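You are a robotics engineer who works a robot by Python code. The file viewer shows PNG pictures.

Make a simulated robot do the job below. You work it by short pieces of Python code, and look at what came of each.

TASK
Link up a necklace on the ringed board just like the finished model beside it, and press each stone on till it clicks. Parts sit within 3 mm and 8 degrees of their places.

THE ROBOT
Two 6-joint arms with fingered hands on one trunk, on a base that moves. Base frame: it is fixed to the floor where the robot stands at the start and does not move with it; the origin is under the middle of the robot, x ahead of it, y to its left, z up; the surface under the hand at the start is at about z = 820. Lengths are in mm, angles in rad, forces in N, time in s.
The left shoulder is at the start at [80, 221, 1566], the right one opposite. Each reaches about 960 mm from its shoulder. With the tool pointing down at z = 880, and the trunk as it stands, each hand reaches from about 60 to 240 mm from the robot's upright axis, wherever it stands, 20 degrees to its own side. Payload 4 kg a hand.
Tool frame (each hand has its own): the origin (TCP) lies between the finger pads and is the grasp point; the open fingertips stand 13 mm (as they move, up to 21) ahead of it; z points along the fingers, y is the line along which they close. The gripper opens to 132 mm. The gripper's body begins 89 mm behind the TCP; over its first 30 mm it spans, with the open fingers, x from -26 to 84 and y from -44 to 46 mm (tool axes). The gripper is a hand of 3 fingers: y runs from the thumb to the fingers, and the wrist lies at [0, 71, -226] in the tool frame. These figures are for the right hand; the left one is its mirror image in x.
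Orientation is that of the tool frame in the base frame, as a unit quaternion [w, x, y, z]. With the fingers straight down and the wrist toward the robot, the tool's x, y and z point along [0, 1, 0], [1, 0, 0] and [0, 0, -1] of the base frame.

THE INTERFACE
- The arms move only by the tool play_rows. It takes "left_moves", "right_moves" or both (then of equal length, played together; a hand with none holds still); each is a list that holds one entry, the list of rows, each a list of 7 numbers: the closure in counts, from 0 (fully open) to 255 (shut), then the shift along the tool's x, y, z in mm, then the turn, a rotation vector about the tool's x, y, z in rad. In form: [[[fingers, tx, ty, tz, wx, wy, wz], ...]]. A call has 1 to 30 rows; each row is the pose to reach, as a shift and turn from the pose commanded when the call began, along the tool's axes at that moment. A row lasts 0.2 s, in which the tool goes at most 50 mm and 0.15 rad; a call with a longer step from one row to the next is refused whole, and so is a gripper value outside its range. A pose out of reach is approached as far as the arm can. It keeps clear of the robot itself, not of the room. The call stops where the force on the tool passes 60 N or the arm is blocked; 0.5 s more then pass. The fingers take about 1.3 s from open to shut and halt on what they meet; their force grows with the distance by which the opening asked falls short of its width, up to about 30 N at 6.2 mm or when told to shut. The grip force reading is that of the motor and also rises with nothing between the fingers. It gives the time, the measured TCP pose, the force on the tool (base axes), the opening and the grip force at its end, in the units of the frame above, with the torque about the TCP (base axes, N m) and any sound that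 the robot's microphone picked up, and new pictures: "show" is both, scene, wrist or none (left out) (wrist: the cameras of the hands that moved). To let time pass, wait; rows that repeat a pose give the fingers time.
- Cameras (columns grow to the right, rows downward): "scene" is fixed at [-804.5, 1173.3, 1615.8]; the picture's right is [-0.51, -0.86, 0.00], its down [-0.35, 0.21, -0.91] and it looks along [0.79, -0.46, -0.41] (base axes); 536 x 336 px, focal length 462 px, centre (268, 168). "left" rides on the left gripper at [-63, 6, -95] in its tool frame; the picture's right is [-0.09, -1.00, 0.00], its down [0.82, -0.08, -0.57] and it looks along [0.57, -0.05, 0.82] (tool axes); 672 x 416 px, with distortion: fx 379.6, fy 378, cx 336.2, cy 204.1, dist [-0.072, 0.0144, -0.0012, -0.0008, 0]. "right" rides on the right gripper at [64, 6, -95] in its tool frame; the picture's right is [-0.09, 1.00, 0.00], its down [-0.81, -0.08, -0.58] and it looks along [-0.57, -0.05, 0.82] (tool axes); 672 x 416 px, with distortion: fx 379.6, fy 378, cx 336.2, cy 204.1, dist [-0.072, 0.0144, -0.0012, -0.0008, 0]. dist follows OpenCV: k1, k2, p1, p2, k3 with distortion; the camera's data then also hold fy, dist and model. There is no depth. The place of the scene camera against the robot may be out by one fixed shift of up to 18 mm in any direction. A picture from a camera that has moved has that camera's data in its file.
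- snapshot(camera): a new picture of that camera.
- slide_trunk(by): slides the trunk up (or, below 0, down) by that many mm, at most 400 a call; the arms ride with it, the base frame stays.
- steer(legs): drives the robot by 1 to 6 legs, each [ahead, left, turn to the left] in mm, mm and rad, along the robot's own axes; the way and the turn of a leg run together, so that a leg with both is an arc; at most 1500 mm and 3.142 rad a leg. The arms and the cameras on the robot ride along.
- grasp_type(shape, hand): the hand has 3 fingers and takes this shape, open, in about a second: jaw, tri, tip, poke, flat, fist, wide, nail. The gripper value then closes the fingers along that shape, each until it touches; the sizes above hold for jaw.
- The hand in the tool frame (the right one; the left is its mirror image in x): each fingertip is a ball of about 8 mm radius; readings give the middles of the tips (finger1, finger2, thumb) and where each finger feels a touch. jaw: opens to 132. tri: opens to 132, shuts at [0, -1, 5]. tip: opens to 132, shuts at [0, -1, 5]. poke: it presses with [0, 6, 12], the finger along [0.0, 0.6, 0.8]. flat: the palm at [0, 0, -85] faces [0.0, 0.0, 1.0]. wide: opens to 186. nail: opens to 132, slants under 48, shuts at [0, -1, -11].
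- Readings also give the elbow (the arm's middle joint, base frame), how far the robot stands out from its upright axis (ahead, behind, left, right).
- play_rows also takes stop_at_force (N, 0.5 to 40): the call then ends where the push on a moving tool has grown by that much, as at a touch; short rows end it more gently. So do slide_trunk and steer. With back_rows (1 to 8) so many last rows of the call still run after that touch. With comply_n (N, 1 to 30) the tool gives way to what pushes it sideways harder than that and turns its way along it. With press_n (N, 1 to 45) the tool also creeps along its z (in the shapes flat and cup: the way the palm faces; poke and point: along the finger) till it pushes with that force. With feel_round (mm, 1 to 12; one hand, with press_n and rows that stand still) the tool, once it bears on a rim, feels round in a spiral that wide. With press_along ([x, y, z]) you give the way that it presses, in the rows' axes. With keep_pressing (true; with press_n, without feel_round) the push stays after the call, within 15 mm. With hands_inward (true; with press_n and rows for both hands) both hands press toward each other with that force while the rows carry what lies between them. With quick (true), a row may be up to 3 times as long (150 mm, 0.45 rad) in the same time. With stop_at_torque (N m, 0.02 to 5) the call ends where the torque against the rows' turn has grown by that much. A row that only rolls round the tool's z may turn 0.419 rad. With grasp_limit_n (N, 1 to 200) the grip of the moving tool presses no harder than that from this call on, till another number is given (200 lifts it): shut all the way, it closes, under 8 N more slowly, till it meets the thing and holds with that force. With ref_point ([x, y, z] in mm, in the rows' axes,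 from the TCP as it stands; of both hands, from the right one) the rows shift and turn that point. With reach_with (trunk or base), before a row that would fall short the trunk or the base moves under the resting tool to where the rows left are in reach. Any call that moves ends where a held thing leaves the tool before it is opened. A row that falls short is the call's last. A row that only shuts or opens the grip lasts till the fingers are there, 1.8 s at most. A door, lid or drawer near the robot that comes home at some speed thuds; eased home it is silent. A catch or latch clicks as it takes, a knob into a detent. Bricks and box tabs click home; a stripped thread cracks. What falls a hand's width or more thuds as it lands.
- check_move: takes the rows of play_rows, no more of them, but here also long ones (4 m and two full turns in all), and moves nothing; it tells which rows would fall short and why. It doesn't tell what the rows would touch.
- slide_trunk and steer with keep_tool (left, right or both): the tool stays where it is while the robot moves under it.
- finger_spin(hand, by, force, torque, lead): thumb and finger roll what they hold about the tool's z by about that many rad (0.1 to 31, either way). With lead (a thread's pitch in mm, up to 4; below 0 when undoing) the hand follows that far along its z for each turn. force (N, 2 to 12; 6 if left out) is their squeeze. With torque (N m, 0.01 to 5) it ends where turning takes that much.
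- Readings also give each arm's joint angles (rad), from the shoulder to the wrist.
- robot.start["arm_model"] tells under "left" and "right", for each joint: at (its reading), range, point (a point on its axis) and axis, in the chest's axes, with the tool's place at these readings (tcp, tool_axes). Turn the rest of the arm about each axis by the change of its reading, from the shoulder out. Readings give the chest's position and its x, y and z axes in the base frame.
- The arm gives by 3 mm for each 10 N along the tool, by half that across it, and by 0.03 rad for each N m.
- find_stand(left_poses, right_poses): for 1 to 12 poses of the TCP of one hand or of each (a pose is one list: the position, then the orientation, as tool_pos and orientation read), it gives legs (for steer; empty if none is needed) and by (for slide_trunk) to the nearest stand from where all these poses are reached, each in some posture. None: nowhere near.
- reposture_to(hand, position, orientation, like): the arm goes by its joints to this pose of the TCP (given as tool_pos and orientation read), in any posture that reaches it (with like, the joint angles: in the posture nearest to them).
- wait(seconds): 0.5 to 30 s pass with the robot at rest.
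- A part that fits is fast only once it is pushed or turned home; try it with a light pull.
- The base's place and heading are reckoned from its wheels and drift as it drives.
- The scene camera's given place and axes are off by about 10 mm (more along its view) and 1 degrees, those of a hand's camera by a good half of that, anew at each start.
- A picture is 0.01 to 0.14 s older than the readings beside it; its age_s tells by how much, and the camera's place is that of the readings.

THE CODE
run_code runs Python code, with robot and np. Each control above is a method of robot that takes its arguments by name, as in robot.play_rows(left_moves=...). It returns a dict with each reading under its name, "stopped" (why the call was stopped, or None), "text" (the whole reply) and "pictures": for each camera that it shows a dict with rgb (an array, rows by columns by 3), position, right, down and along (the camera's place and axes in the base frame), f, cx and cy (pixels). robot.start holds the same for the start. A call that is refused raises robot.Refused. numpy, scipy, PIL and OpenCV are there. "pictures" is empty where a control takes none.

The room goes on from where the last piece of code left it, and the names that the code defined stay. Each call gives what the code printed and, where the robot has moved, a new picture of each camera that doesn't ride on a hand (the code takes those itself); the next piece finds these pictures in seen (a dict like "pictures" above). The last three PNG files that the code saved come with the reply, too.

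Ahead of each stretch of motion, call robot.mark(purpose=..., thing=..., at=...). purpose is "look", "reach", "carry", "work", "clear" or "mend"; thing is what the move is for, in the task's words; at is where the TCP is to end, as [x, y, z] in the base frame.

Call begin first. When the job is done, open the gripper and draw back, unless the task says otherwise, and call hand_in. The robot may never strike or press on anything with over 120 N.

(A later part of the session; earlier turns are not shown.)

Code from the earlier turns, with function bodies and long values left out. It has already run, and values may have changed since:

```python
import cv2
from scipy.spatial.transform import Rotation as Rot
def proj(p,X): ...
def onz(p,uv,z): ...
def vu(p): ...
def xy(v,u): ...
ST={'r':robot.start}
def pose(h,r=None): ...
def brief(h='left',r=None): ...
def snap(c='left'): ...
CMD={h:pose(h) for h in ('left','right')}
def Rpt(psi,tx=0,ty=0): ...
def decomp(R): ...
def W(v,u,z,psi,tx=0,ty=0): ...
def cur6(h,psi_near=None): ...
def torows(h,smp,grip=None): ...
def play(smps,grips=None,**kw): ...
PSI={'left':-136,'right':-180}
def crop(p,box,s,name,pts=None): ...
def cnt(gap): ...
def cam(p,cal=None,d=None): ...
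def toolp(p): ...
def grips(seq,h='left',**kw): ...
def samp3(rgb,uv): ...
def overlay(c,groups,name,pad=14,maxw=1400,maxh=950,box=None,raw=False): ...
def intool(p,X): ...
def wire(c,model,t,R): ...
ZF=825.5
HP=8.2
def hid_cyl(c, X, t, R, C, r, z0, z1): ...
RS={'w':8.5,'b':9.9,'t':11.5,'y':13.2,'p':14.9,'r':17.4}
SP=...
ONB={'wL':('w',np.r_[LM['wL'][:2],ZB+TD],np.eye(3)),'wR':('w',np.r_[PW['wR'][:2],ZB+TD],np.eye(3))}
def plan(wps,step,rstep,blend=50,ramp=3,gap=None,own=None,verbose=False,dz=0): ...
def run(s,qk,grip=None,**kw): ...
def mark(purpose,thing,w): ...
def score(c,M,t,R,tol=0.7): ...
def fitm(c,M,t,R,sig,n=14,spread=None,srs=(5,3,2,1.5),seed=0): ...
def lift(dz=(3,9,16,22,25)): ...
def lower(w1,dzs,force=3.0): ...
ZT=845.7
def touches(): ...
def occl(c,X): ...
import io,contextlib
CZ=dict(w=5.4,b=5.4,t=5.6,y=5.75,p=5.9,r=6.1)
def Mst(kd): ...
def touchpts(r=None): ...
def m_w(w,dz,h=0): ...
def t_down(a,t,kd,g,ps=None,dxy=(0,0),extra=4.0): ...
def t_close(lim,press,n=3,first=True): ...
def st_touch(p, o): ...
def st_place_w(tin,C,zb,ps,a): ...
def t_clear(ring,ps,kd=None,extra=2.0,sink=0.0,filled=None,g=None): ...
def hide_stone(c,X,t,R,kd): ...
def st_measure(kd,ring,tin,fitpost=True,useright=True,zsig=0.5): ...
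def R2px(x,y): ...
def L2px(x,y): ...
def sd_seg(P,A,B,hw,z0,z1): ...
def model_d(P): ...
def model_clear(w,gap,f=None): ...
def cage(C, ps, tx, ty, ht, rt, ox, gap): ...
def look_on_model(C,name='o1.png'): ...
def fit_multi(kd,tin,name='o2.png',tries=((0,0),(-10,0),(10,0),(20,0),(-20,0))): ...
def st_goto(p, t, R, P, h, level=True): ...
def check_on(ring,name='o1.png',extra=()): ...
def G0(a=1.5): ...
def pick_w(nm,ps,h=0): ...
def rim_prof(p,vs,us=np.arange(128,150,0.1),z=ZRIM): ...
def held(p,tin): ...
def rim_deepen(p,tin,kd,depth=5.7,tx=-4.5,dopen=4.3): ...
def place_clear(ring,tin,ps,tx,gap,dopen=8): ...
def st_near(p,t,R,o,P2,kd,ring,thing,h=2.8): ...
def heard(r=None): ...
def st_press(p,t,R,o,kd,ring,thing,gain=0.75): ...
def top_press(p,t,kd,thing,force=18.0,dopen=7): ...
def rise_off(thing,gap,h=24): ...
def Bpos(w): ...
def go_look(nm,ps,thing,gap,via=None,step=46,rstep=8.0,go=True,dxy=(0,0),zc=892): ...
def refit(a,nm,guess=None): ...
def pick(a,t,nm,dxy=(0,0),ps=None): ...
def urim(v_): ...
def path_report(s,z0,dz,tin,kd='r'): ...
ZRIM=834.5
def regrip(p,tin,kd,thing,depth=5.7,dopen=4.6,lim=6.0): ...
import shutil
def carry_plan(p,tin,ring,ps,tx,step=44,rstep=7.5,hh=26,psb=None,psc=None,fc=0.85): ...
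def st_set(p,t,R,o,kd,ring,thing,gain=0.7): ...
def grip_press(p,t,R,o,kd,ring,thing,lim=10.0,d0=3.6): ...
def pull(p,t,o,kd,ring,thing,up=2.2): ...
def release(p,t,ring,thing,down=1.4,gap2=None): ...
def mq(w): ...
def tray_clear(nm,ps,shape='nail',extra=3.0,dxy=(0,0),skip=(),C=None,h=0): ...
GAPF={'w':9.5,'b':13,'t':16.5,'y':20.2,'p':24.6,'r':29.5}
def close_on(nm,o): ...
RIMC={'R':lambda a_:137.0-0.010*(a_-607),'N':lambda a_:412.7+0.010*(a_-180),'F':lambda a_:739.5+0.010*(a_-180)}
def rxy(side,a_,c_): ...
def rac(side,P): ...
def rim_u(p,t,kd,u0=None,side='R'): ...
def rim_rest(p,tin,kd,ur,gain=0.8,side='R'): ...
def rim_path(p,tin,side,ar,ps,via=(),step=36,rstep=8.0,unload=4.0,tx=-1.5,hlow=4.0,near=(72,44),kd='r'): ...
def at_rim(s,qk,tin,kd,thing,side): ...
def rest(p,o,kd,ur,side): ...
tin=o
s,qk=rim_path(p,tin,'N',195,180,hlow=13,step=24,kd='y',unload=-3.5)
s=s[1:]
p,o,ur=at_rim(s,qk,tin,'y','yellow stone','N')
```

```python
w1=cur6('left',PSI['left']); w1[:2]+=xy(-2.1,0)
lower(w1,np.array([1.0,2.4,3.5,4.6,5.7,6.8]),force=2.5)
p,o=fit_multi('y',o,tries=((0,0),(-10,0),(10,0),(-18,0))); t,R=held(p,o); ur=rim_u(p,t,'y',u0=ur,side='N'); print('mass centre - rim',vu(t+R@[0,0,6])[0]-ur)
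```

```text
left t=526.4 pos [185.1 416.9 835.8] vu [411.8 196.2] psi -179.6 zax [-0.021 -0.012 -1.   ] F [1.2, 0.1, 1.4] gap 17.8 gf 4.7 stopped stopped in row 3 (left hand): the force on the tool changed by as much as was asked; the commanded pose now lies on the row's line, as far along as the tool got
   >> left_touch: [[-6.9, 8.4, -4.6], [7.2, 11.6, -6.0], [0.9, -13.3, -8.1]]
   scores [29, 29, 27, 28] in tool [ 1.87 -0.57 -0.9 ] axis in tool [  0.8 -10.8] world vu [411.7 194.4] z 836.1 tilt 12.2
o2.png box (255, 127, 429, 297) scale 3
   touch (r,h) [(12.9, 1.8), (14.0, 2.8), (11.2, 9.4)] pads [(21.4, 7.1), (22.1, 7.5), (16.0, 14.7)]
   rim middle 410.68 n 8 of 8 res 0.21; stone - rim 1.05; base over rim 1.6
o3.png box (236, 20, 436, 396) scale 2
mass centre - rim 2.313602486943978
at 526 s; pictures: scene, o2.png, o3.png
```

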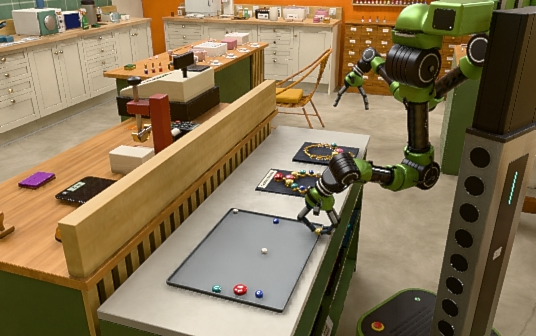

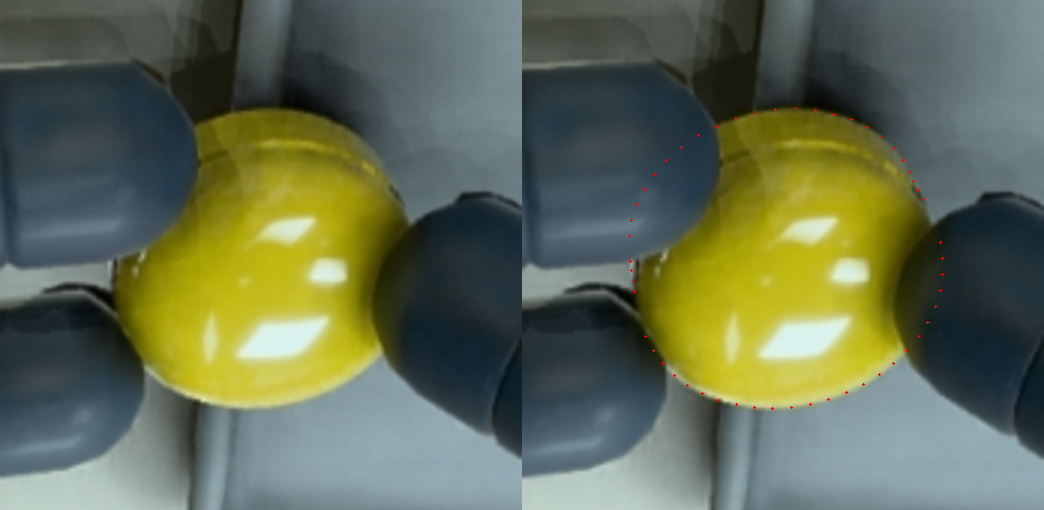

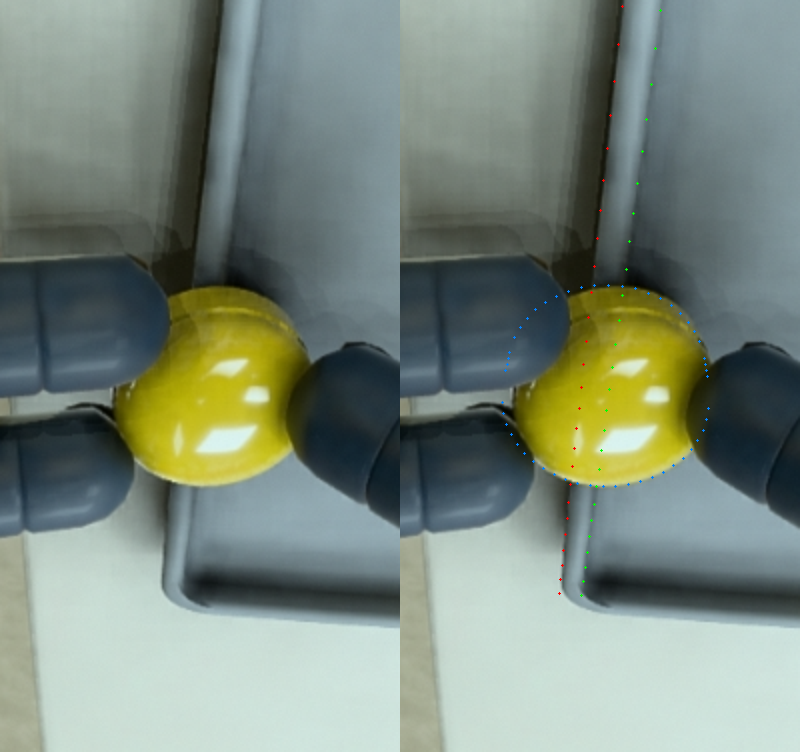

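```python
w0=cur6('left',PSI['left']); w1=w0.copy(); w1[:2]+=xy(-1.9,0)
play({'left':np.array([w0*0.5+w1*0.5,w1])}); brief()
p,o=fit_multi('y',o,tries=((0,0),(-8,0),(8,0))); t,R=held(p,o); ur=rim_u(p,t,'y',u0=ur,side='N'); print('mass centre - rim',vu(t+R@[0,0,6])[0]-ur)
```

```text
left t=527.1 pos [182.8 417.4 835.1] vu [410.4 198. ] psi -179.6 zax [-0.018 -0.011 -1.   ] F [1.6, 0.9, 1.9] gap 17.9 gf 4.1 stopped None
   >> left_touch: [[-6.5, 7.3, -4.5], [6.8, 12.2, -5.6], [0.3, -13.2, -8.6]]
   scores [27, 26, 26] in tool [ 1.98 -0.57 -0.86] axis in tool [  0.9 -11.5] world vu [410.5 196.1] z 836.5 tilt 12.9
o2.png box (255, 128, 429, 297) scale 3
   touch (r,h) [(12.0, 1.9), (14.3, 2.2), (11.0, 10.1)] pads [(20.6, 8.4), (22.1, 7.3), (15.8, 15.0)]
   rim middle 411.03 n 8 of 8 res 0.21; stone - rim -0.53; base over rim 2.0
o3.png box (236, 20, 436, 396) scale 2
mass centre - rim 0.8031759931600391
at 527 s; pictures: scene, o2.png, o3.png
```

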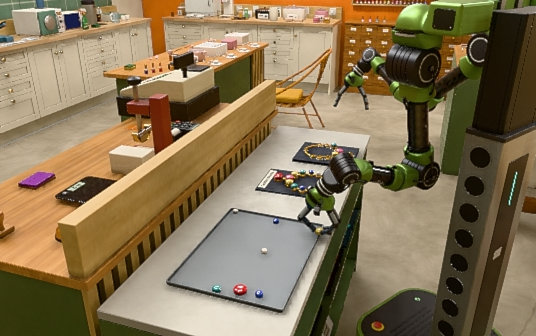

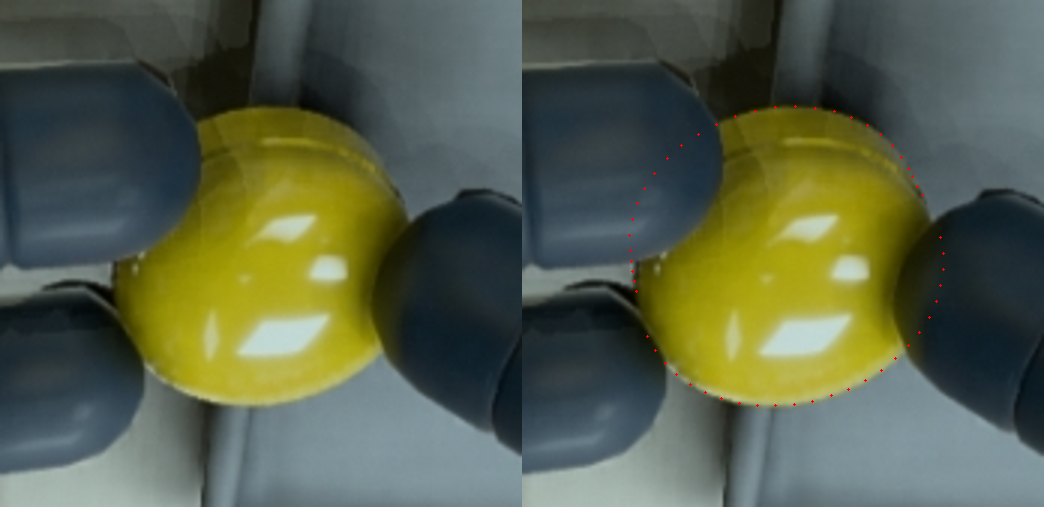

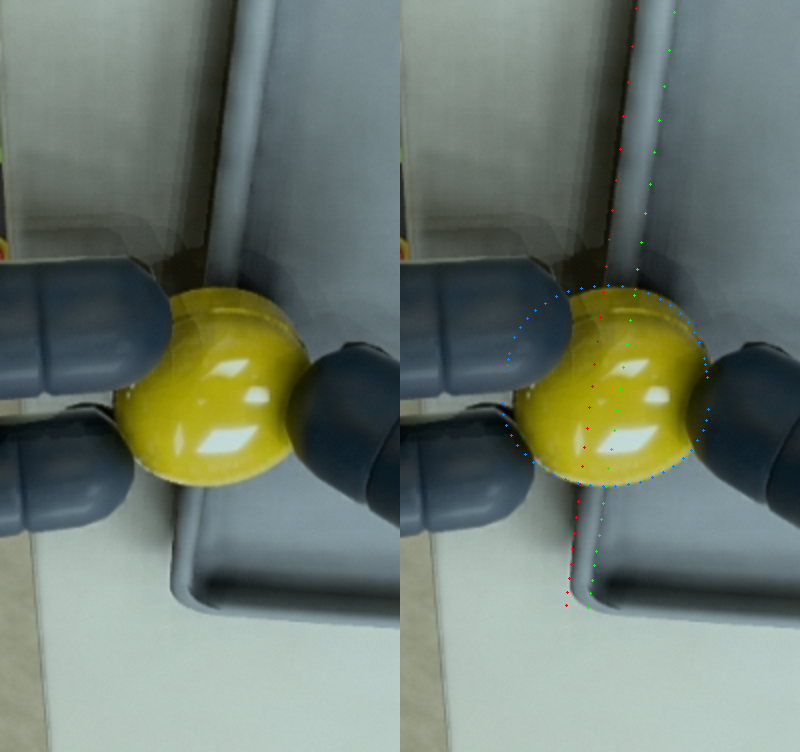

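```python
def rim_deepen(p,tin,kd,depth=None,tx=-4.5,gap=None):
    w0=cur6('left',PSI['left']); R0=Rpt(*w0[3:]); piv=np.array([0,0,-11.5]); w1=w0.copy(); w1[4]=tx; R1=Rpt(*w1[3:]); t,R=held(p,tin); tilt=np.arccos(R[2,2])
    if depth is None: depth=7.9+tin[0][2]+2.4*np.sin(tilt)*(tilt>0.1)+0.3*max(ST['r']['left_force'][2],0)
    w1[:3]+=R0@piv-R1@piv+R0@[np.clip(tin[0][0]+0.3,-2.5,2.5)*0.8,(tin[0][1]-0.3)*0.7,0]; w1[2]-=depth; g=gap or GAPF[kd]+4.4; print('   depth %.1f'%depth)
    s=np.array([w0+(w1-w0)*f_ for f_ in ((0,0) if tilt>0.1 else (0,))+(0.05,0.35,0.7,0.93,1)]); play({'left':s},{'left':cnt(g)}); brief()
    p=snap('left'); tp,tR=toolp(p); return fit_multi(kd,(intool(p,t),tR.T),tries=((0,0),(-10,0),(10,0)))
def regrip(p,tin,kd,thing,lim=6.0,**kw):
    mark('reach',thing,cur6('left',PSI['left'])-[0,0,12,0,0,0])
    p,o=rim_deepen(p,tin,kd,**kw); t,R=held(p,o); B=(p['tips']-o[0])@o[1]
    if R[2,2]<np.cos(np.radians(6)) or B[:2,2].mean()>5.5 or B[2,2]>5.0 or B[:,2].min()<0.8: print('CHECK'); return p,o,False
    shutil.copy('o2.png','o1.png'); r=grips([255,255],grasp_limit_n=lim); brief()
    p,o=fit_multi(kd,o,tries=((0,0),(-10,0),(10,0))); return p,o,True
p,o,ok=regrip(p,o,'y','yellow stone')
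```

```text
depth 8.1
left t=529.4 pos [184.2 414.8 825.9] vu [409.8 195.2] psi -179.6 zax [-0.054 -0.046 -0.997] F [1.7, 1.3, -0.1] gap 25.0 gf 0.0 stopped None
   >> left_touch: [-, -, [1.0, -15.4, -9.9]]
   scores [14, 13, 14] in tool [-0.68 -1.8  -9.14] axis in tool [-1.9 13. ] world vu [412.1 195.6] z 835.4 tilt 9.1
o2.png box (248, 133, 432, 314) scale 3
   touch (r,h) [None, None, (13.5, -2.4)] pads [(23.8, 7.8), (24.6, 5.9), (20.1, -2.1)]
CHECK
at 530 s; pictures: scene, o2.png
```

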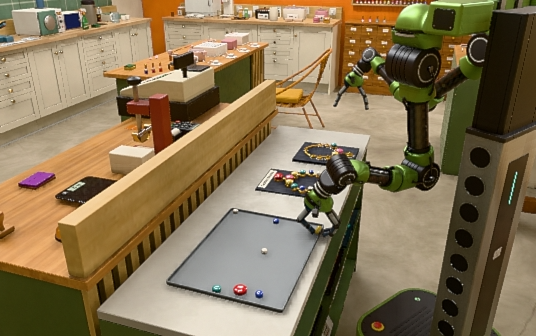

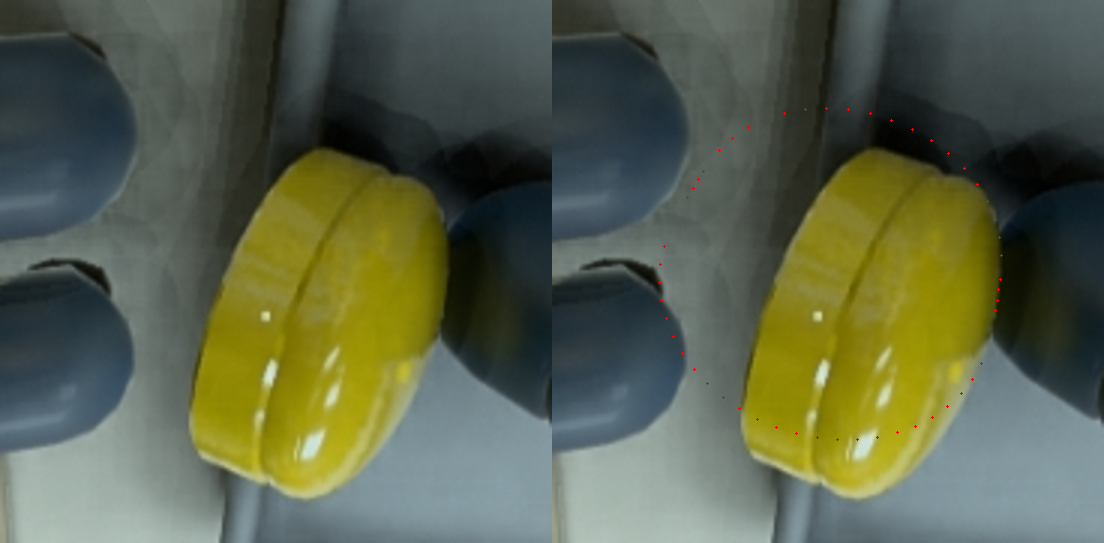

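```python
c=cam(p); tp,tR=toolp(p); res=[]; ev=np.r_[xy(1,0),0]; eu=np.r_[xy(0,1),0]
for th in (45,55,65,75,85):
    for az in (-15,0,15):
        d=np.r_[xy(np.cos(np.radians(az)),np.sin(np.radians(az))),0]; n=d*np.sin(np.radians(th))+[0,0,np.cos(np.radians(th))]; R0_=Rot.align_vectors([n],[[0,0,1.]])[0].as_matrix()
        zc=ZF+13.5*np.sin(np.radians(th))+6*np.cos(np.radians(th)); C=onz(c,np.array([[248+320/3,133+325/3]]),zc)[0]; t0_=C-n*6
        with contextlib.redirect_stdout(io.StringIO()): t,R=fitm(c,Mst('y'),t0_,R0_,sig=(2,2,2,.15,.15,.15),n=12)
        res.append((score(c,Mst('y'),t,R),t,R))
res.sort(key=lambda x:-x[0])
for sc,t,R in res[:5]:
    th=np.arccos(R[2,2]); print(round(sc,1),vu(t).round(1),t[2].round(1),'tilt %.1f'%np.degrees(th),'az %.1f'%np.degrees(np.arctan2(*vu(R[:,2])[::-1])),'lowest z %.1f'%(t[2]-13.5*np.sin(th)))
sc,t,R=res[0]; overlay(c,[wire(c,Mst('y'),t,R)],'o2.png',pad=45,raw=True,maxh=800,maxw=1500)
print('tips',[(vu(x).round(1),x[2].round(1)) for x in (tp+p['tips']@tR.T)],'touch',[(vu(x).round(1),x[2].round(1)) for x in [tp+tR@touchpts()[2]]])
crop(p,(0,0,672,416),2,'o1.png');
```

```text
47.1 [410.4 194. ] 841.0 tilt 68.4 az -1.0 lowest z 828.5
46.6 [410.4 194. ] 841.0 tilt 68.5 az -1.1 lowest z 828.5
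45.7 [410.4 193.7] 840.7 tilt 68.2 az -0.6 lowest z 828.2
45.3 [410.4 193.9] 841.0 tilt 68.3 az -1.1 lowest z 828.4
45.1 [410.4 193.8] 840.8 tilt 68.2 az -0.8 lowest z 828.2
o2.png box (265, 136, 442, 343) scale 3
tips [(array([390.3, 207.3]), np.float64(839.6)), (array([390.3, 183. ]), np.float64(838.4)), (array([432.3, 195.5]), np.float64(836.5))] touch [(array([425.7, 194. ]), np.float64(835.2))]
at 530 s; pictures: o2.png, o1.png
```

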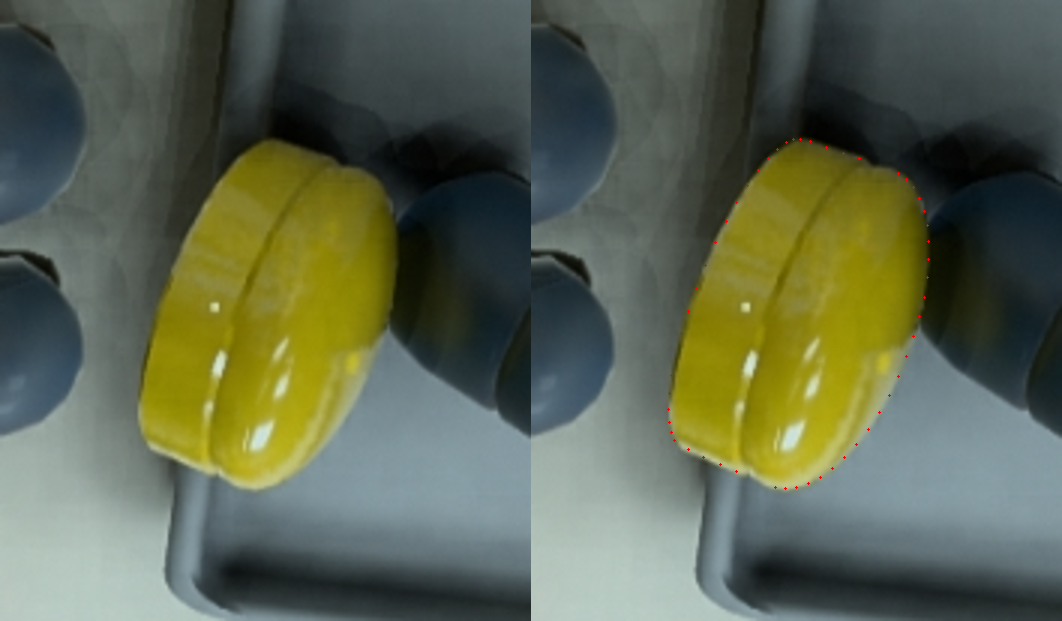

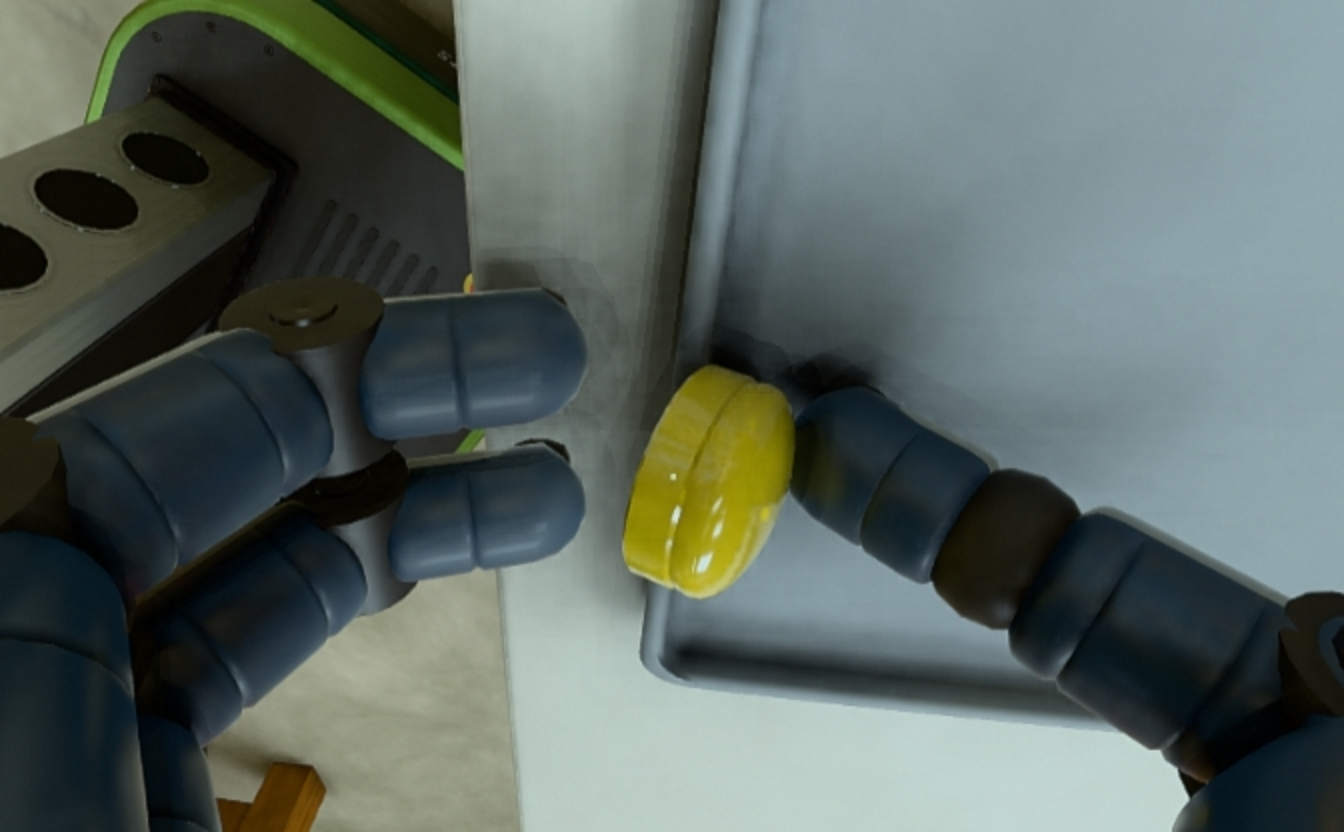

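```python
VE=413.1; HR=ZRIM-ZF
def prof2(th,kd='y',slide=0):
    th=np.radians(th); foot=np.array([VE+(HR-slide)/np.tan(th),ZF+slide]); e=np.array([-np.cos(th),np.sin(th)]); n=np.array([np.sin(th),np.cos(th)]); r_=RS[kd]; C=foot+r_*e
    a_=np.linspace(-0.35,np.pi+0.35,120); Q=[C+(r_-0.1)*np.cos(x)*e+(8.25+CZ[kd]*np.sin(x))*n for x in a_]+[C+sg*r_*e+h*n for sg in (1,-1) for h in np.linspace(0,6.3,8)]
    return np.array(Q),C,n
def thumb_d(c_,Q):
    d=np.array([np.sin(np.radians(51)),np.cos(np.radians(51))]); s_=np.clip((Q-c_)@d,0,21); pad=np.linalg.norm(Q-c_-s_[:,None]*d,axis=1)-7.3-s_*0.05
    nail=np.linalg.norm(Q-(c_+[-3.0,-8.8]),axis=1)-0.5; return pad.min(),nail.min(),Q[pad.argmin()]
print('now',thumb_d(np.array([432.3,836.5]),prof2(68.4,slide=2.9)[0]), thumb_d(np.array([432.3,836.5]),prof2(68.4)[0]))
for z_ in (837,840,843,846,849,852,855,858):
    row=[]
    for th in (72,68,62,56,50,45,40,35):
        Q,C,n=prof2(th); vp=max([v_ for v_ in np.arange(405,445,.1) if thumb_d(np.array([v_,z_]),Q)[0]<0] or [0]); vn=max([v_ for v_ in np.arange(405,445,.1) if thumb_d(np.array([v_,z_]),Q)[1]<0] or [0]); row.append('%.1f/%.1f'%(vp,vn))
    print(z_,row)
```

```text
now (np.float64(-0.4817806961317004), np.float64(6.366660453872614), array([425.48282182, 836.61914777])) (np.float64(-1.5204900481972308), np.float64(3.711516712874899), array([426.55910406, 835.83302995]))
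837 ['433.7/427.9', '433.7/427.4', '433.9/426.8', '434.3/427.0', '434.9/427.5', '435.6/428.4', '436.6/429.6', '438.0/431.4']
840 ['433.3/429.6', '433.2/429.7', '433.3/430.0', '433.5/430.3', '434.0/430.8', '434.6/431.3', '435.5/432.0', '436.8/433.1']
843 ['432.6/430.0', '432.4/430.1', '432.3/430.4', '432.3/430.8', '432.6/431.4', '433.1/432.1', '433.9/433.1', '435.0/434.5']
846 ['431.7/429.8', '431.4/429.8', '431.0/429.9', '430.8/430.2', '430.9/430.7', '431.1/431.4', '431.6/432.3', '432.5/433.6']
849 ['430.5/429.3', '430.0/429.2', '429.4/429.1', '429.0/429.1', '428.7/429.4', '428.6/429.9', '428.8/430.5', '429.3/431.6']
852 ['428.9/428.4', '428.3/428.2', '427.4/427.8', '426.6/427.6', '426.0/427.5', '425.5/427.7', '425.2/428.0', '425.1/428.6']
855 ['426.9/427.3', '426.1/426.8', '424.9/426.1', '423.7/425.5', '422.6/425.1', '421.5/424.8', '420.4/424.6', '418.9/424.5']
858 ['424.0/425.7', '423.1/425.0', '421.5/423.9', '419.7/423.0', '417.6/421.9', '414.9/421.0', '0.0/419.7', '0.0/417.5']
at 530 s; pictures: none, as the robot has not moved
```

```python
def fit_lean(ths=(30,40,50,60,70,80),name='o2.png',C=None,kd='y'):
    p=snap('left'); c=cam(p); tp,tR=toolp(p); res=[]
    hsv=cv2.cvtColor(p['rgb'],cv2.COLOR_RGB2HSV); m_=((hsv[...,0]>20)&(hsv[...,0]<40)&(hsv[...,1]>130)&(hsv[...,2]>60)).astype(np.uint8); m_[:, :240]=0; m_[:,450:]=0
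    n_,lab,st,ce=cv2.connectedComponentsWithStats(m_); uv=ce[1+np.argmax(st[1:,4])]
    for th in ths:
        for az in (-15,0,15):
            d=np.r_[xy(np.cos(np.radians(az)),np.sin(np.radians(az))),0]; n=d*np.sin(np.radians(th))+[0,0,np.cos(np.radians(th))]; R0_=Rot.align_vectors([n],[[0,0,1.]])[0].as_matrix()
            zc=ZF+1+13.5*np.sin(np.radians(th))+6*np.cos(np.radians(th)); t0_=onz(c,uv[None],zc)[0]-n*6
            with contextlib.redirect_stdout(io.StringIO()): t,R=fitm(c,Mst(kd),t0_,R0_,sig=(2,2,2,.15,.15,.15),n=8)
            res.append((score(c,Mst(kd),t,R),t,R))
    res.sort(key=lambda x:-x[0])
    for sc,t,R in res[:3]:
        th=np.arccos(R[2,2]); print('  ',round(sc,1),vu(t).round(1),t[2].round(1),'tilt %.1f'%np.degrees(th),'az %.1f'%np.degrees(np.arctan2(*vu(R[:,2])[::-1])),'lowest z %.1f'%(t[2]-13.5*np.sin(th)),'mass centre v %.1f'%vu(t+R[:,2]*6.5)[0])
    sc,t,R=res[0]; overlay(c,[wire(c,Mst(kd),t,R)],name,pad=45,raw=True,maxh=800,maxw=1500)
    print('   tips',[(vu(x).round(1),x[2].round(1)) for x in (tp+p['tips']@tR.T)],'touch',[None if x is None else (vu(tp+tR@x).round(1),(tp+tR@x)[2].round(1)) for x in touchpts()]); return p,t,R
def nudge(pts,**kw):
    w0=cur6('left',PSI['left']); s=np.array([w0+np.r_[xy(a_,b_),c_,0,0,0] for a_,b_,c_ in pts]); r=play({'left':s},**kw); brief(); return r
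mark('mend','yellow stone',cur6('left',PSI['left'])+np.r_[xy(-7,0),13,0,0,0])
nudge([(0.1,0,1.5),(0.2,0,3.5),(0.1,0,5.3),(0,0,6.5)])
p,t,R=fit_lean()
```

```text
left t=530.9 pos [183.7 414.8 832.8] vu [409.4 195.5] psi -179.6 zax [-0.054 -0.046 -0.997] F [1.0, 0.1, 1.0] gap 23.7 gf 0.0 stopped None
   37.6 [408.1 194.6] 835.7 tilt 11.7 az -3.7 lowest z 832.9 mass centre v 409.4
   37.2 [408.1 194.6] 835.6 tilt 11.7 az -2.1 lowest z 832.8 mass centre v 409.4
   25.4 [406.  193.5] 837.3 tilt 47.7 az 25.3 lowest z 827.3 mass centre v 410.4
o2.png box (237, 118, 433, 310) scale 3
   tips [(array([389.7, 208. ]), np.float64(845.7)), (array([389.7, 183.7]), np.float64(844.6)), (array([429.7, 195.7]), np.float64(843.2))] touch [None, None, None]
at 531 s; pictures: scene, o2.png
```

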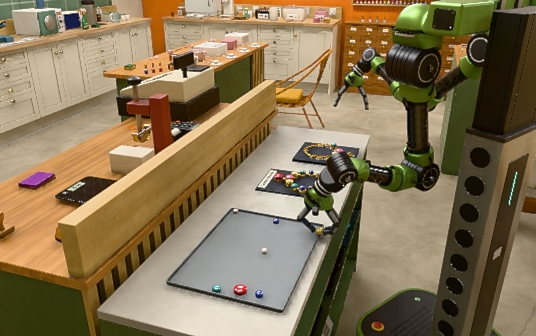

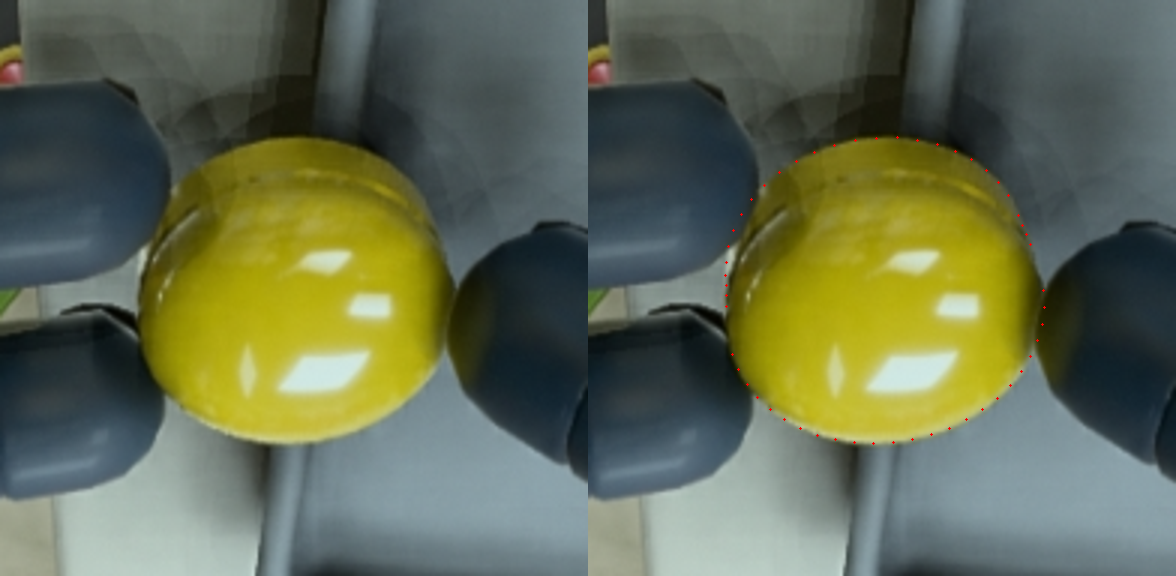

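```python
ur=rim_u(p,t,'y',u0=411,side='N'); print('mass centre - rim',vu(t+R@[0,0,6.5])[0]-ur); o=(intool(p,t),toolp(p)[1].T@R); st_touch(p,o)
nudge([(0.2,0,-1.0),(0.7,0,-2.2),(1.3,0,-3.2)])
p,o=fit_multi('y',o,tries=((0,0),(-8,0),(8,0),(16,0))); t,R=held(p,o); ur=rim_u(p,t,'y',u0=ur,side='N'); print('mass centre - rim',vu(t+R@[0,0,6.5])[0]-ur,'lean toward v %.1f'%np.degrees(vu(R[:,2])[0]))
```

```text
rim middle 410.66 n 7 of 7 res 0.15; stone - rim -2.60; base over rim 1.2
o3.png box (236, 20, 436, 396) scale 2
mass centre - rim -1.2811693927178567
   touch (r,h) [None, None, None] pads [(24.1, 6.0), (22.6, 5.2), (19.7, 11.7)]
left t=532.0 pos [185.4 415.  828.5] vu [410.8 194.5] psi -179.6 zax [-0.054 -0.046 -0.997] F [-0.3, -0.1, 0.1] gap 24.9 gf 0.0 stopped None
   scores [42, 41, 41, 43] in tool [ 0.52  0.22 -5.05] axis in tool [-0.7  3.9] world vu [410.8 194.1] z 834.1 tilt 0.6
o2.png box (245, 130, 423, 305) scale 3
   touch (r,h) [None, None, None] pads [(23.3, 8.1), (22.6, 6.8), (22.2, 5.2)]
   rim middle 410.77 n 8 of 8 res 0.19; stone - rim -0.01; base over rim -0.4
o3.png box (236, 20, 436, 396) scale 2
mass centre - rim 0.012109959646693369 lean toward v 0.2
at 532 s; pictures: scene, o2.png, o3.png
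```

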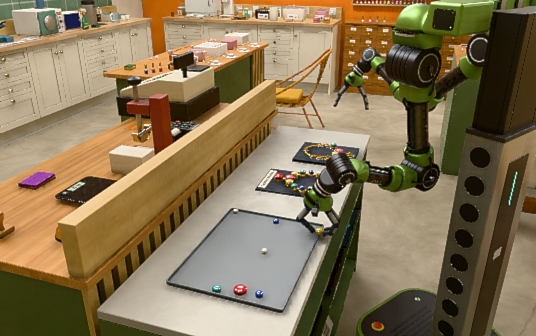

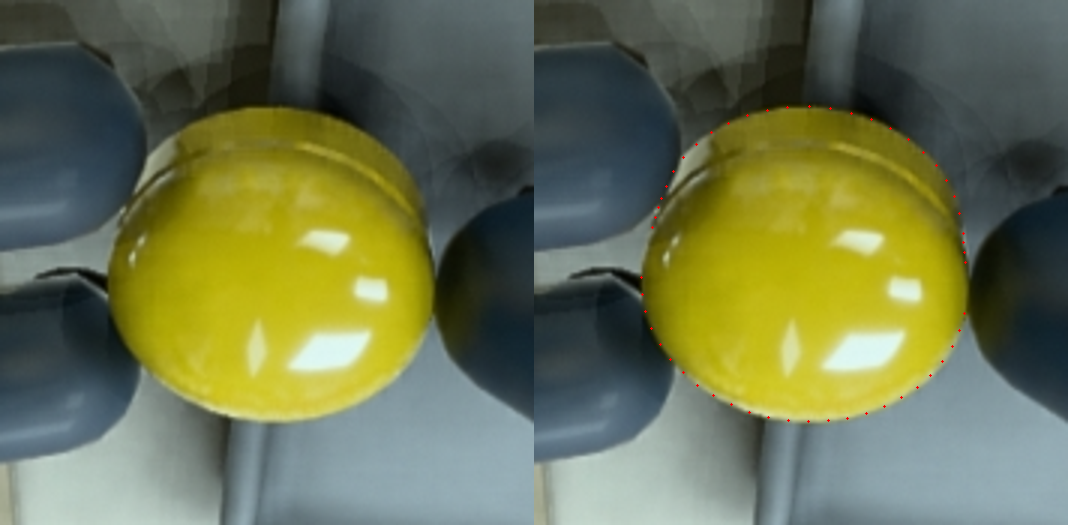

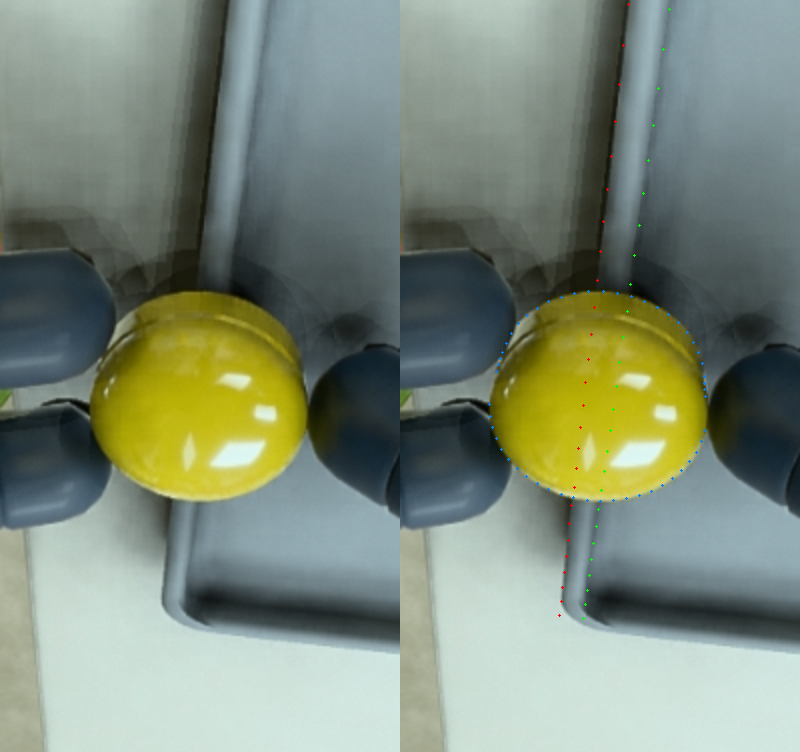

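```python
nudge([(0,0,-1.3),(0,0,-2.5),(0,0,-3.0)])
p,o=fit_multi('y',(o[0]-[0,0,3],o[1]),tries=((0,0),(-10,0),(10,0)),name='o1.png'); t,R=held(p,o)
if R[2,2]>np.cos(np.radians(5)) and o[0][2]<-7.0:
    r=grips([255,255],grasp_limit_n=6.0); brief(); p,o=fit_multi('y',o,tries=((0,0),(-10,0),(10,0))); tin=o
    for ps in (18,22,26,30): print(ps,place_clear('yR',tin,ps,-5,18.4,dopen=7))
    s,qk,wh=carry_plan(p,tin,'yR',23,-5,rstep=8.3,psb=146,psc=42)
```

```text
left t=532.9 pos [184.  415.5 828.2] vu [410.1 195.8] psi -179.6 zax [-0.054 -0.046 -0.997] F [0.5, 0.5, -0.4] gap 24.9 gf 0.0 stopped None
   scores [44, 45, 44] in tool [ 0.11  0.51 -7.61] axis in tool [0.5 1.8] world vu [409.8 195.3] z 835.4 tilt 2.3
o1.png box (243, 134, 424, 310) scale 3
   touch (r,h) [None, None, None] pads [(23.2, 4.6), (22.8, 3.7), (22.2, 3.4)]
left t=533.9 pos [185.3 415.4 827. ] vu [411.  194.9] psi -179.6 zax [-0.054 -0.046 -0.997] F [-0.7, -0.4, 0.4] gap 20.1 gf 5.7 stopped None
   >> left_touch: [[-8.2, 11.8, -10.7], [8.3, 13.5, -11.7], [0.3, -12.0, -12.5]]
   scores [35, 37, 35] in tool [ 0.39  1.21 -7.96] axis in tool [-0.4  2.4] world vu [410.2 194.3] z 835.0 tilt 1.7
o2.png box (240, 135, 421, 312) scale 3
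   touch (r,h) [(13.5, 3.2), (14.5, 4.2), (13.4, 4.0)] pads [(20.8, 4.0), (21.0, 4.2), (19.7, 3.1)]
18 ([('StR', 0.5), ('StR', 0.7)], 0.15, 0.08)
22 ([('cen', 1.1), ('StR', 2.0)], 0.18, 0.11)
26 ([('cen', 0.3), ('StR', 3.2)], 0.21, 0.14)
30 ([('cen', -0.4), ('cen', 2.5)], 0.25, 0.18)
   rows 23 margin 0.09 max step 42 mm 0.140 rad
    [(195, 834, 180, 0.46), (186, 851, 178, 0.44), (149, 859, 171, 0.42), (108, 865, 163, 0.42), (66, 872, 155, 0.42), (26, 877, 147, 0.42), (-8, 879, 139, 0.41), (-39, 879, 131, 0.4), (-71, 879, 123, 0.38), (-103, 879, 115, 0.36), (-134, 879, 107, 0.33), (-166, 879, 99, 0.3), (-198, 879, 91, 0.27), (-230, 879, 83, 0.24), (-261, 879, 75, 0.21), (-293, 879, 67, 0.18), (-325, 879, 59, 0.15), (-356, 879, 51, 0.12), (-390, 879, 43, 0.1), (-430, 877, 35, 0.09), (-469, 876, 28, 0.1), (-490, 875, 24, 0.11), (-494, 875, 23, 0.11)] model clearance 32.9
at 534 s; pictures: scene, o1.png, o2.png
```

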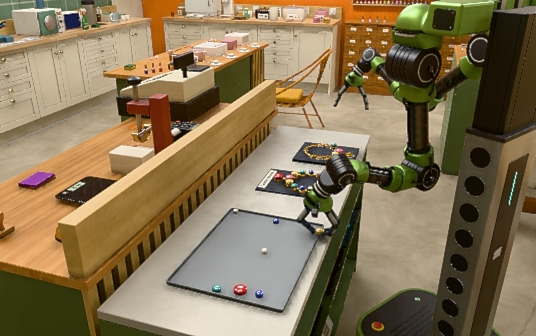

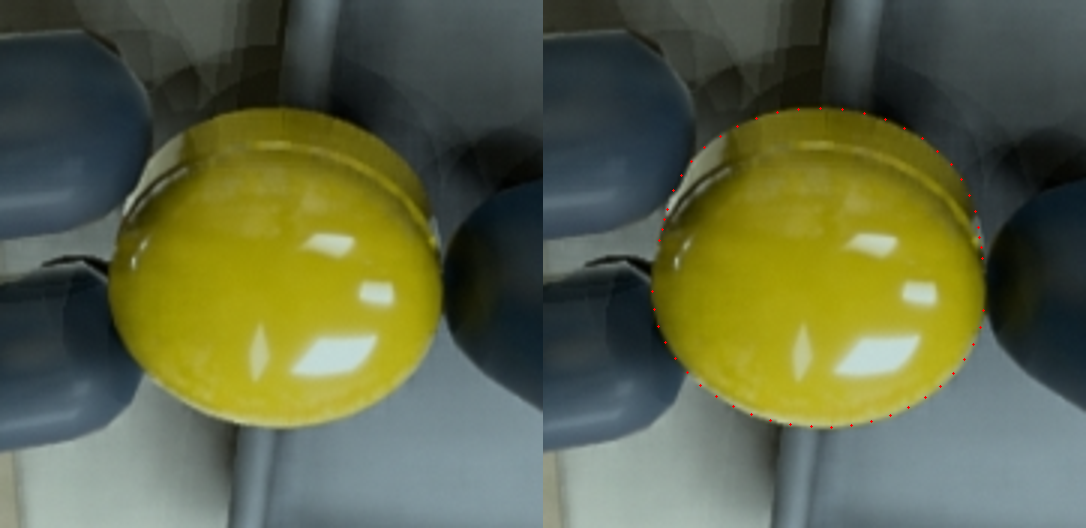

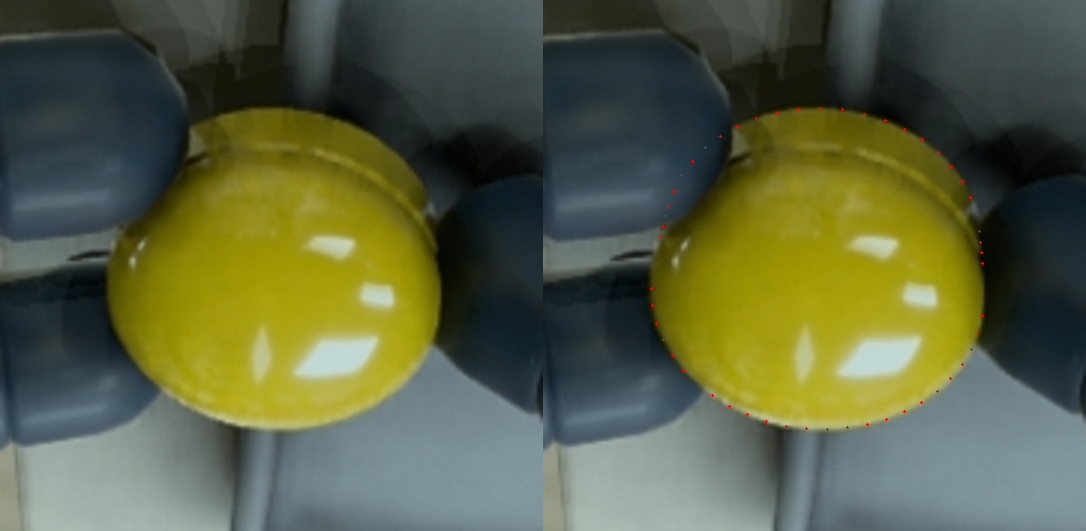

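```python
s,qk,wh=carry_plan(p,tin,'yR',22.5,-3.5,rstep=8.3,psb=146,psc=42)
mark('carry','yellow stone',wh); run(s,qk)
p,t,R,o,P2=st_measure('y','yR',tin); st_touch(p,o)
```

```text
rows 23 margin 0.09 max step 42 mm 0.140 rad
    [(195, 834, 180, 0.46), (186, 851, 178, 0.44), (149, 859, 171, 0.42), (108, 865, 163, 0.42), (66, 872, 155, 0.43), (26, 877, 147, 0.43), (-8, 879, 139, 0.42), (-40, 879, 131, 0.41), (-71, 879, 123, 0.39), (-103, 879, 115, 0.37), (-135, 879, 107, 0.34), (-166, 879, 99, 0.31), (-198, 879, 91, 0.28), (-230, 879, 83, 0.25), (-262, 879, 75, 0.21), (-293, 879, 67, 0.18), (-325, 879, 59, 0.15), (-357, 879, 51, 0.12), (-390, 879, 43, 0.1), (-430, 877, 34, 0.09), (-469, 876, 27, 0.1), (-490, 875, 23, 0.1), (-494, 875, 22, 0.11)] model clearance 33.3
left t=535.7 pos [276.7 333.5 866.3] vu [427.1  73.2] psi -203.1 zax [-0.071 -0.02  -0.997] F [-0.8, 0.0, -1.1] gap 20.2 gf 6.1 stopped None
   >> left_touch: [[-7.7, 11.2, -11.0], [8.2, 12.5, -12.9], [-0.1, -11.7, -12.6]]
   >> left hand out of reach, approached as far as the arm can: row 5 (row 5: the arm would meet the robot's body; short by 8.0 mm and 0.035 rad)
   score 35 of 53   pose vu [425.99  71.75] z 874.00 dir -63.15 pitch(up+) -1.5 roll(left up+) -0.8
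   in tool [ 0.4   1.05 -7.91] axis in tool (deg) [0.1 2.6] px [331.8 232. ]
Traceback (most recent call last):
  File "code325", line 4, in <module>
    p,t,R,o,P2=st_measure('y','yR',tin); st_touch(p,o)
               ~~~~~~~~~~^^^^^^^^^^^^^^
  File "code249", line 6, in st_measure
    ks=coarse(p,hide_,n=12); rr=None
  File "code175", line 3, in coarse
    t0,R0=toolobs(p); base=t0+np.r_[xy(0.2,1.6),-0.4] if start is None else start; p['tool']=(base,R0); p['d']=np.zeros(6); c=cam(p); ks=visrings(c); XW,TW=cat([m_ring(k,c['position']) for k in ks])
                                                                                                                                                            ~~~^^^^^^^^^^^^^^^^^^^^^^^^^^^^^^^^^^^^^^^
  File "code58", line 25, in cat
    def cat(E): return np.vstack([e[0] for e in E]),np.vstack([e[1] for e in E])
                       ~~~~~~~~~^^^^^^^^^^^^^^^^^^^
ValueError: need at least one array to concatenate
at 536 s; pictures: scene
```

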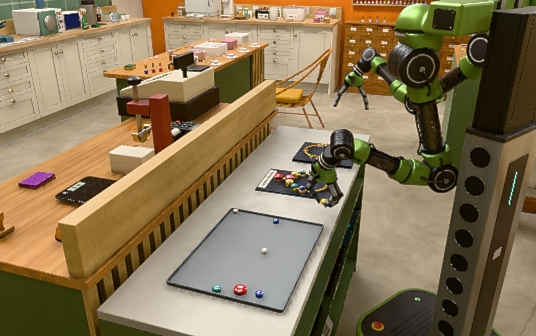

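```python
print(ST['r']['text'][-900:])
pt,Rt=pose('left'); d=np.array(decomp(Rt)); print(d)
psn=(d[0]-0.35)%360; CMD['left']=(np.r_[pt[:2]-Bpos(pt),pt[2]+0.5],Rpt(psn,d[1]-0.1,d[2])); PSI['left']=psn
def chk(s,grip=None):
    out=[]
    r=robot.check_move(left_moves=[torows('left',s,grip)]); print('   check:',r['text'][:400].replace('\n',' | ')); return r
p=snap('left'); tin=(np.array([0.4,1.1,-7.93]),tin[1])
w0=cur6('left',PSI['left']); wh=st_place_w(tin,ONB['yR'][1],ZT+HP+26,22.5,3.5); wh[:3]-=np.r_[Bpos(wh),-1.0]
s,m,qk=plan([W(478,0,876,143,-3.8),W(500,-380,877,46,-3.5),wh],44,8.3,blend=70,ramp=3); print([(round(vu(w)[0]),round(vu(w)[1]),round(w[2]),round(w[3])) for w in s]); r=chk(s)
```

```text
567, 2.398]
left_elbow: [90.0, 18.4, 984.2]
left hand out of reach, approached as far as the arm can: row 5 (row 5: the arm would meet the robot's body; short by 8.0 mm and 0.035 rad)
right_tool_pos: [819.0, -222.8, 989.8]
right_orientation: [-0.053, 0.901, -0.413, -0.119]
right_force: [0.3, 0.0, 0.1]
right_moment: [0.01, 0.0, -0.02]
right_finger_gap: 132.0
right_grasp_force: 0.0
right_shape: jaw
right_fingertips: [[11.6, 74.0, 5.8], [-12.0, 74.1, 4.9], [0.2, -75.0, 3.8]]
right_joint angles: [0.162, 0.728, 0.0, 1.332, 0.616, -1.614, 2.672]
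right_elbow: [479.4, -306.2, 1082.7]
left joints allow a turn about the tool's z of: [0.698, 0.0]
trunk travel left (down, up): [-590.0, 250.0]
robot x, y, heading: [96.7, -88.9, 0.142]
stands out: [775.0, 290.0, 483.0, 375.0]
chest position: [96.6, -90.1, 1336.6]
chest axes: [[0.9903, 0.1389, -0.0022], [-0.1389, 0.9903, 0.0001], [0.0022, 0.0002, 1.0]]
[-2.03089134e+02 -4.23876175e+00 -1.60414091e-01]
   rows 20 margin 0.10 max step 39 mm 0.140 rad
[(429, 70, 867, 156), (441, 53, 869, 153), (462, 21, 873, 147), (476, -15, 875, 139), (481, -48, 876, 131), (483, -80, 876, 123), (484, -111, 876, 115), (486, -142, 876, 107), (488, -174, 876, 99), (490, -205, 877, 91), (492, -237, 877, 83), (494, -268, 877, 75), (495, -299, 877, 67), (497, -331, 877, 59), (498, -363, 877, 51), (496, -398, 876, 43), (492, -436, 875, 35), (487, -471, 874, 27), (484, -490, 873, 23), (483, -494, 873, 22)]
   check: left hand would fall short: row 2, 3, 4, 5, 6, 7, 8, 9, 10, 11, 12, 13, 14, 15, 16, 17, 18, 19, 20 (row 2: the arm would meet the robot's body; short by 23.0 mm and 0.052 rad; another posture of the arm reaches the last pose; with reach_with the robot looks for a place from which the rows are in reach) | left fingertips at the last pose, as now bent (base frame): [[706.0, -49.0, 886.0], [685.0, -39.
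at 536 s; pictures: scene
```

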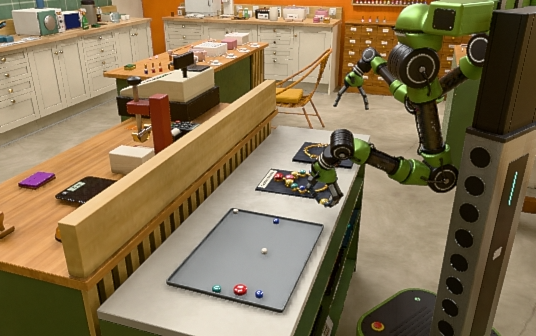

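```python
def short(s):
    r=robot.check_move(left_moves=[torows('left',s)]); tx=r['text'].split('\n')[0]; return None if 'short' not in tx else tx[:170]
for via in ([W(490,50,876,152,-3.8),W(510,-60,876,128,-3.8)],[W(510,50,876,150,-3.8),W(535,-60,876,125,-3.8)],[W(530,60,876,148,-3.8),W(565,-60,876,120,-3.8)],[W(470,60,876,140,-3.8),W(510,-60,876,110,-3.8)],[W(500,50,876,160,-3.8),W(520,-60,876,145,-3.8)]):
    s,m,qk=plan(via+[W(510,-380,877,46,-3.5),wh],44,8.3,blend=70,ramp=3); print('     ',short(s))
```

```text
rows 20 margin 0.10 max step 41 mm 0.144 rad
      None
   rows 21 margin 0.10 max step 40 mm 0.137 rad
      None
   rows 21 margin 0.10 max step 41 mm 0.138 rad
      None
   rows 20 margin 0.10 max step 39 mm 0.138 rad
      None
   rows 22 margin 0.10 max step 43 mm 0.142 rad
      None
at 536 s; pictures: scene
```

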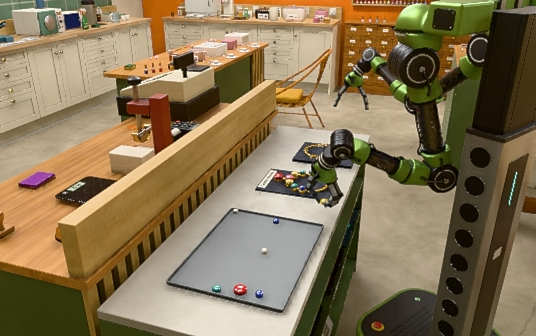

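```python
def run(s,qk,grip=None,**kw):
    assert len(s)<=30
    if len(s)>6: sh=short(s); assert sh is None, sh
    if qk: kw['quick']=True
    r=play({'left':s},{'left':grip} if grip is not None else None,**kw); PSI['left']=s[-1][3]; brief(); assert 'out of reach' not in r['text']; return r
s,m,qk=plan([W(500,50,876,151,-3.8),W(522,-60,877,126,-3.8),W(505,-380,878,46,-3.5),wh],44,8.3,blend=70,ramp=3)
mark('carry','yellow stone',wh); run(s,qk)
p,t,R,o,P2=st_measure('y','yR',tin); st_touch(p,o)
```

```text
rows 20 margin 0.10 max step 41 mm 0.144 rad
left t=540.7 pos [687.8 -60.1 873.8] vu [ 483.2 -493.1] psi 22.9 zax [ 0.036  0.057 -0.998] F [0.1, -0.7, -0.1] gap 20.2 gf 6.3 stopped None
   >> left_touch: [[-7.9, 12.2, -10.9], [8.3, 12.9, -12.9], [0.2, -13.0, -11.9]]
   score 38 of 53   pose vu [ 483.82 -493.57] z 882.69 dir 162.91 pitch(up+) -0.4 roll(left up+) -1.2
   in tool [ 0.03  1.16 -7.97] axis in tool (deg) [-1.1  2.7] px [331.4 230.6]
   coarse score 55 of 66 true-read [0.88 3.49] -2.19
   joint: inliers [(40, 41), (56, 67), (11, 21), (28, 29)] tip res [] d [ 0.16 -0.12  0.78] din [-0.07  0.01 -0.1 ] [ 0.1 -0.  -0. ] scale -0.0061
   pose vu [ 484.91 -490.67] z 881.86 dir 162.91 pitch(up+) -0.4 roll(left up+) -1.1
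   post refit moves [0.37 0.14] score 44 of 75 post - ring [ 0.27 -0.01]
   stone - post [-3.24  2.32] bottom over tip 27.96 over seat 34.16 bias [0.74 3.12] 0.34
o1.png box (230, 76, 431, 296) scale 3
o2.png box (np.int64(297), np.int64(210), np.int64(377), np.int64(282)) scale 6
   touch (r,h) [(13.4, 3.5), (14.3, 5.2), (14.3, 3.1)] pads [(20.5, 4.2), (20.6, 4.2), (20.1, 3.5)]
at 541 s; pictures: scene, o1.png, o2.png
```

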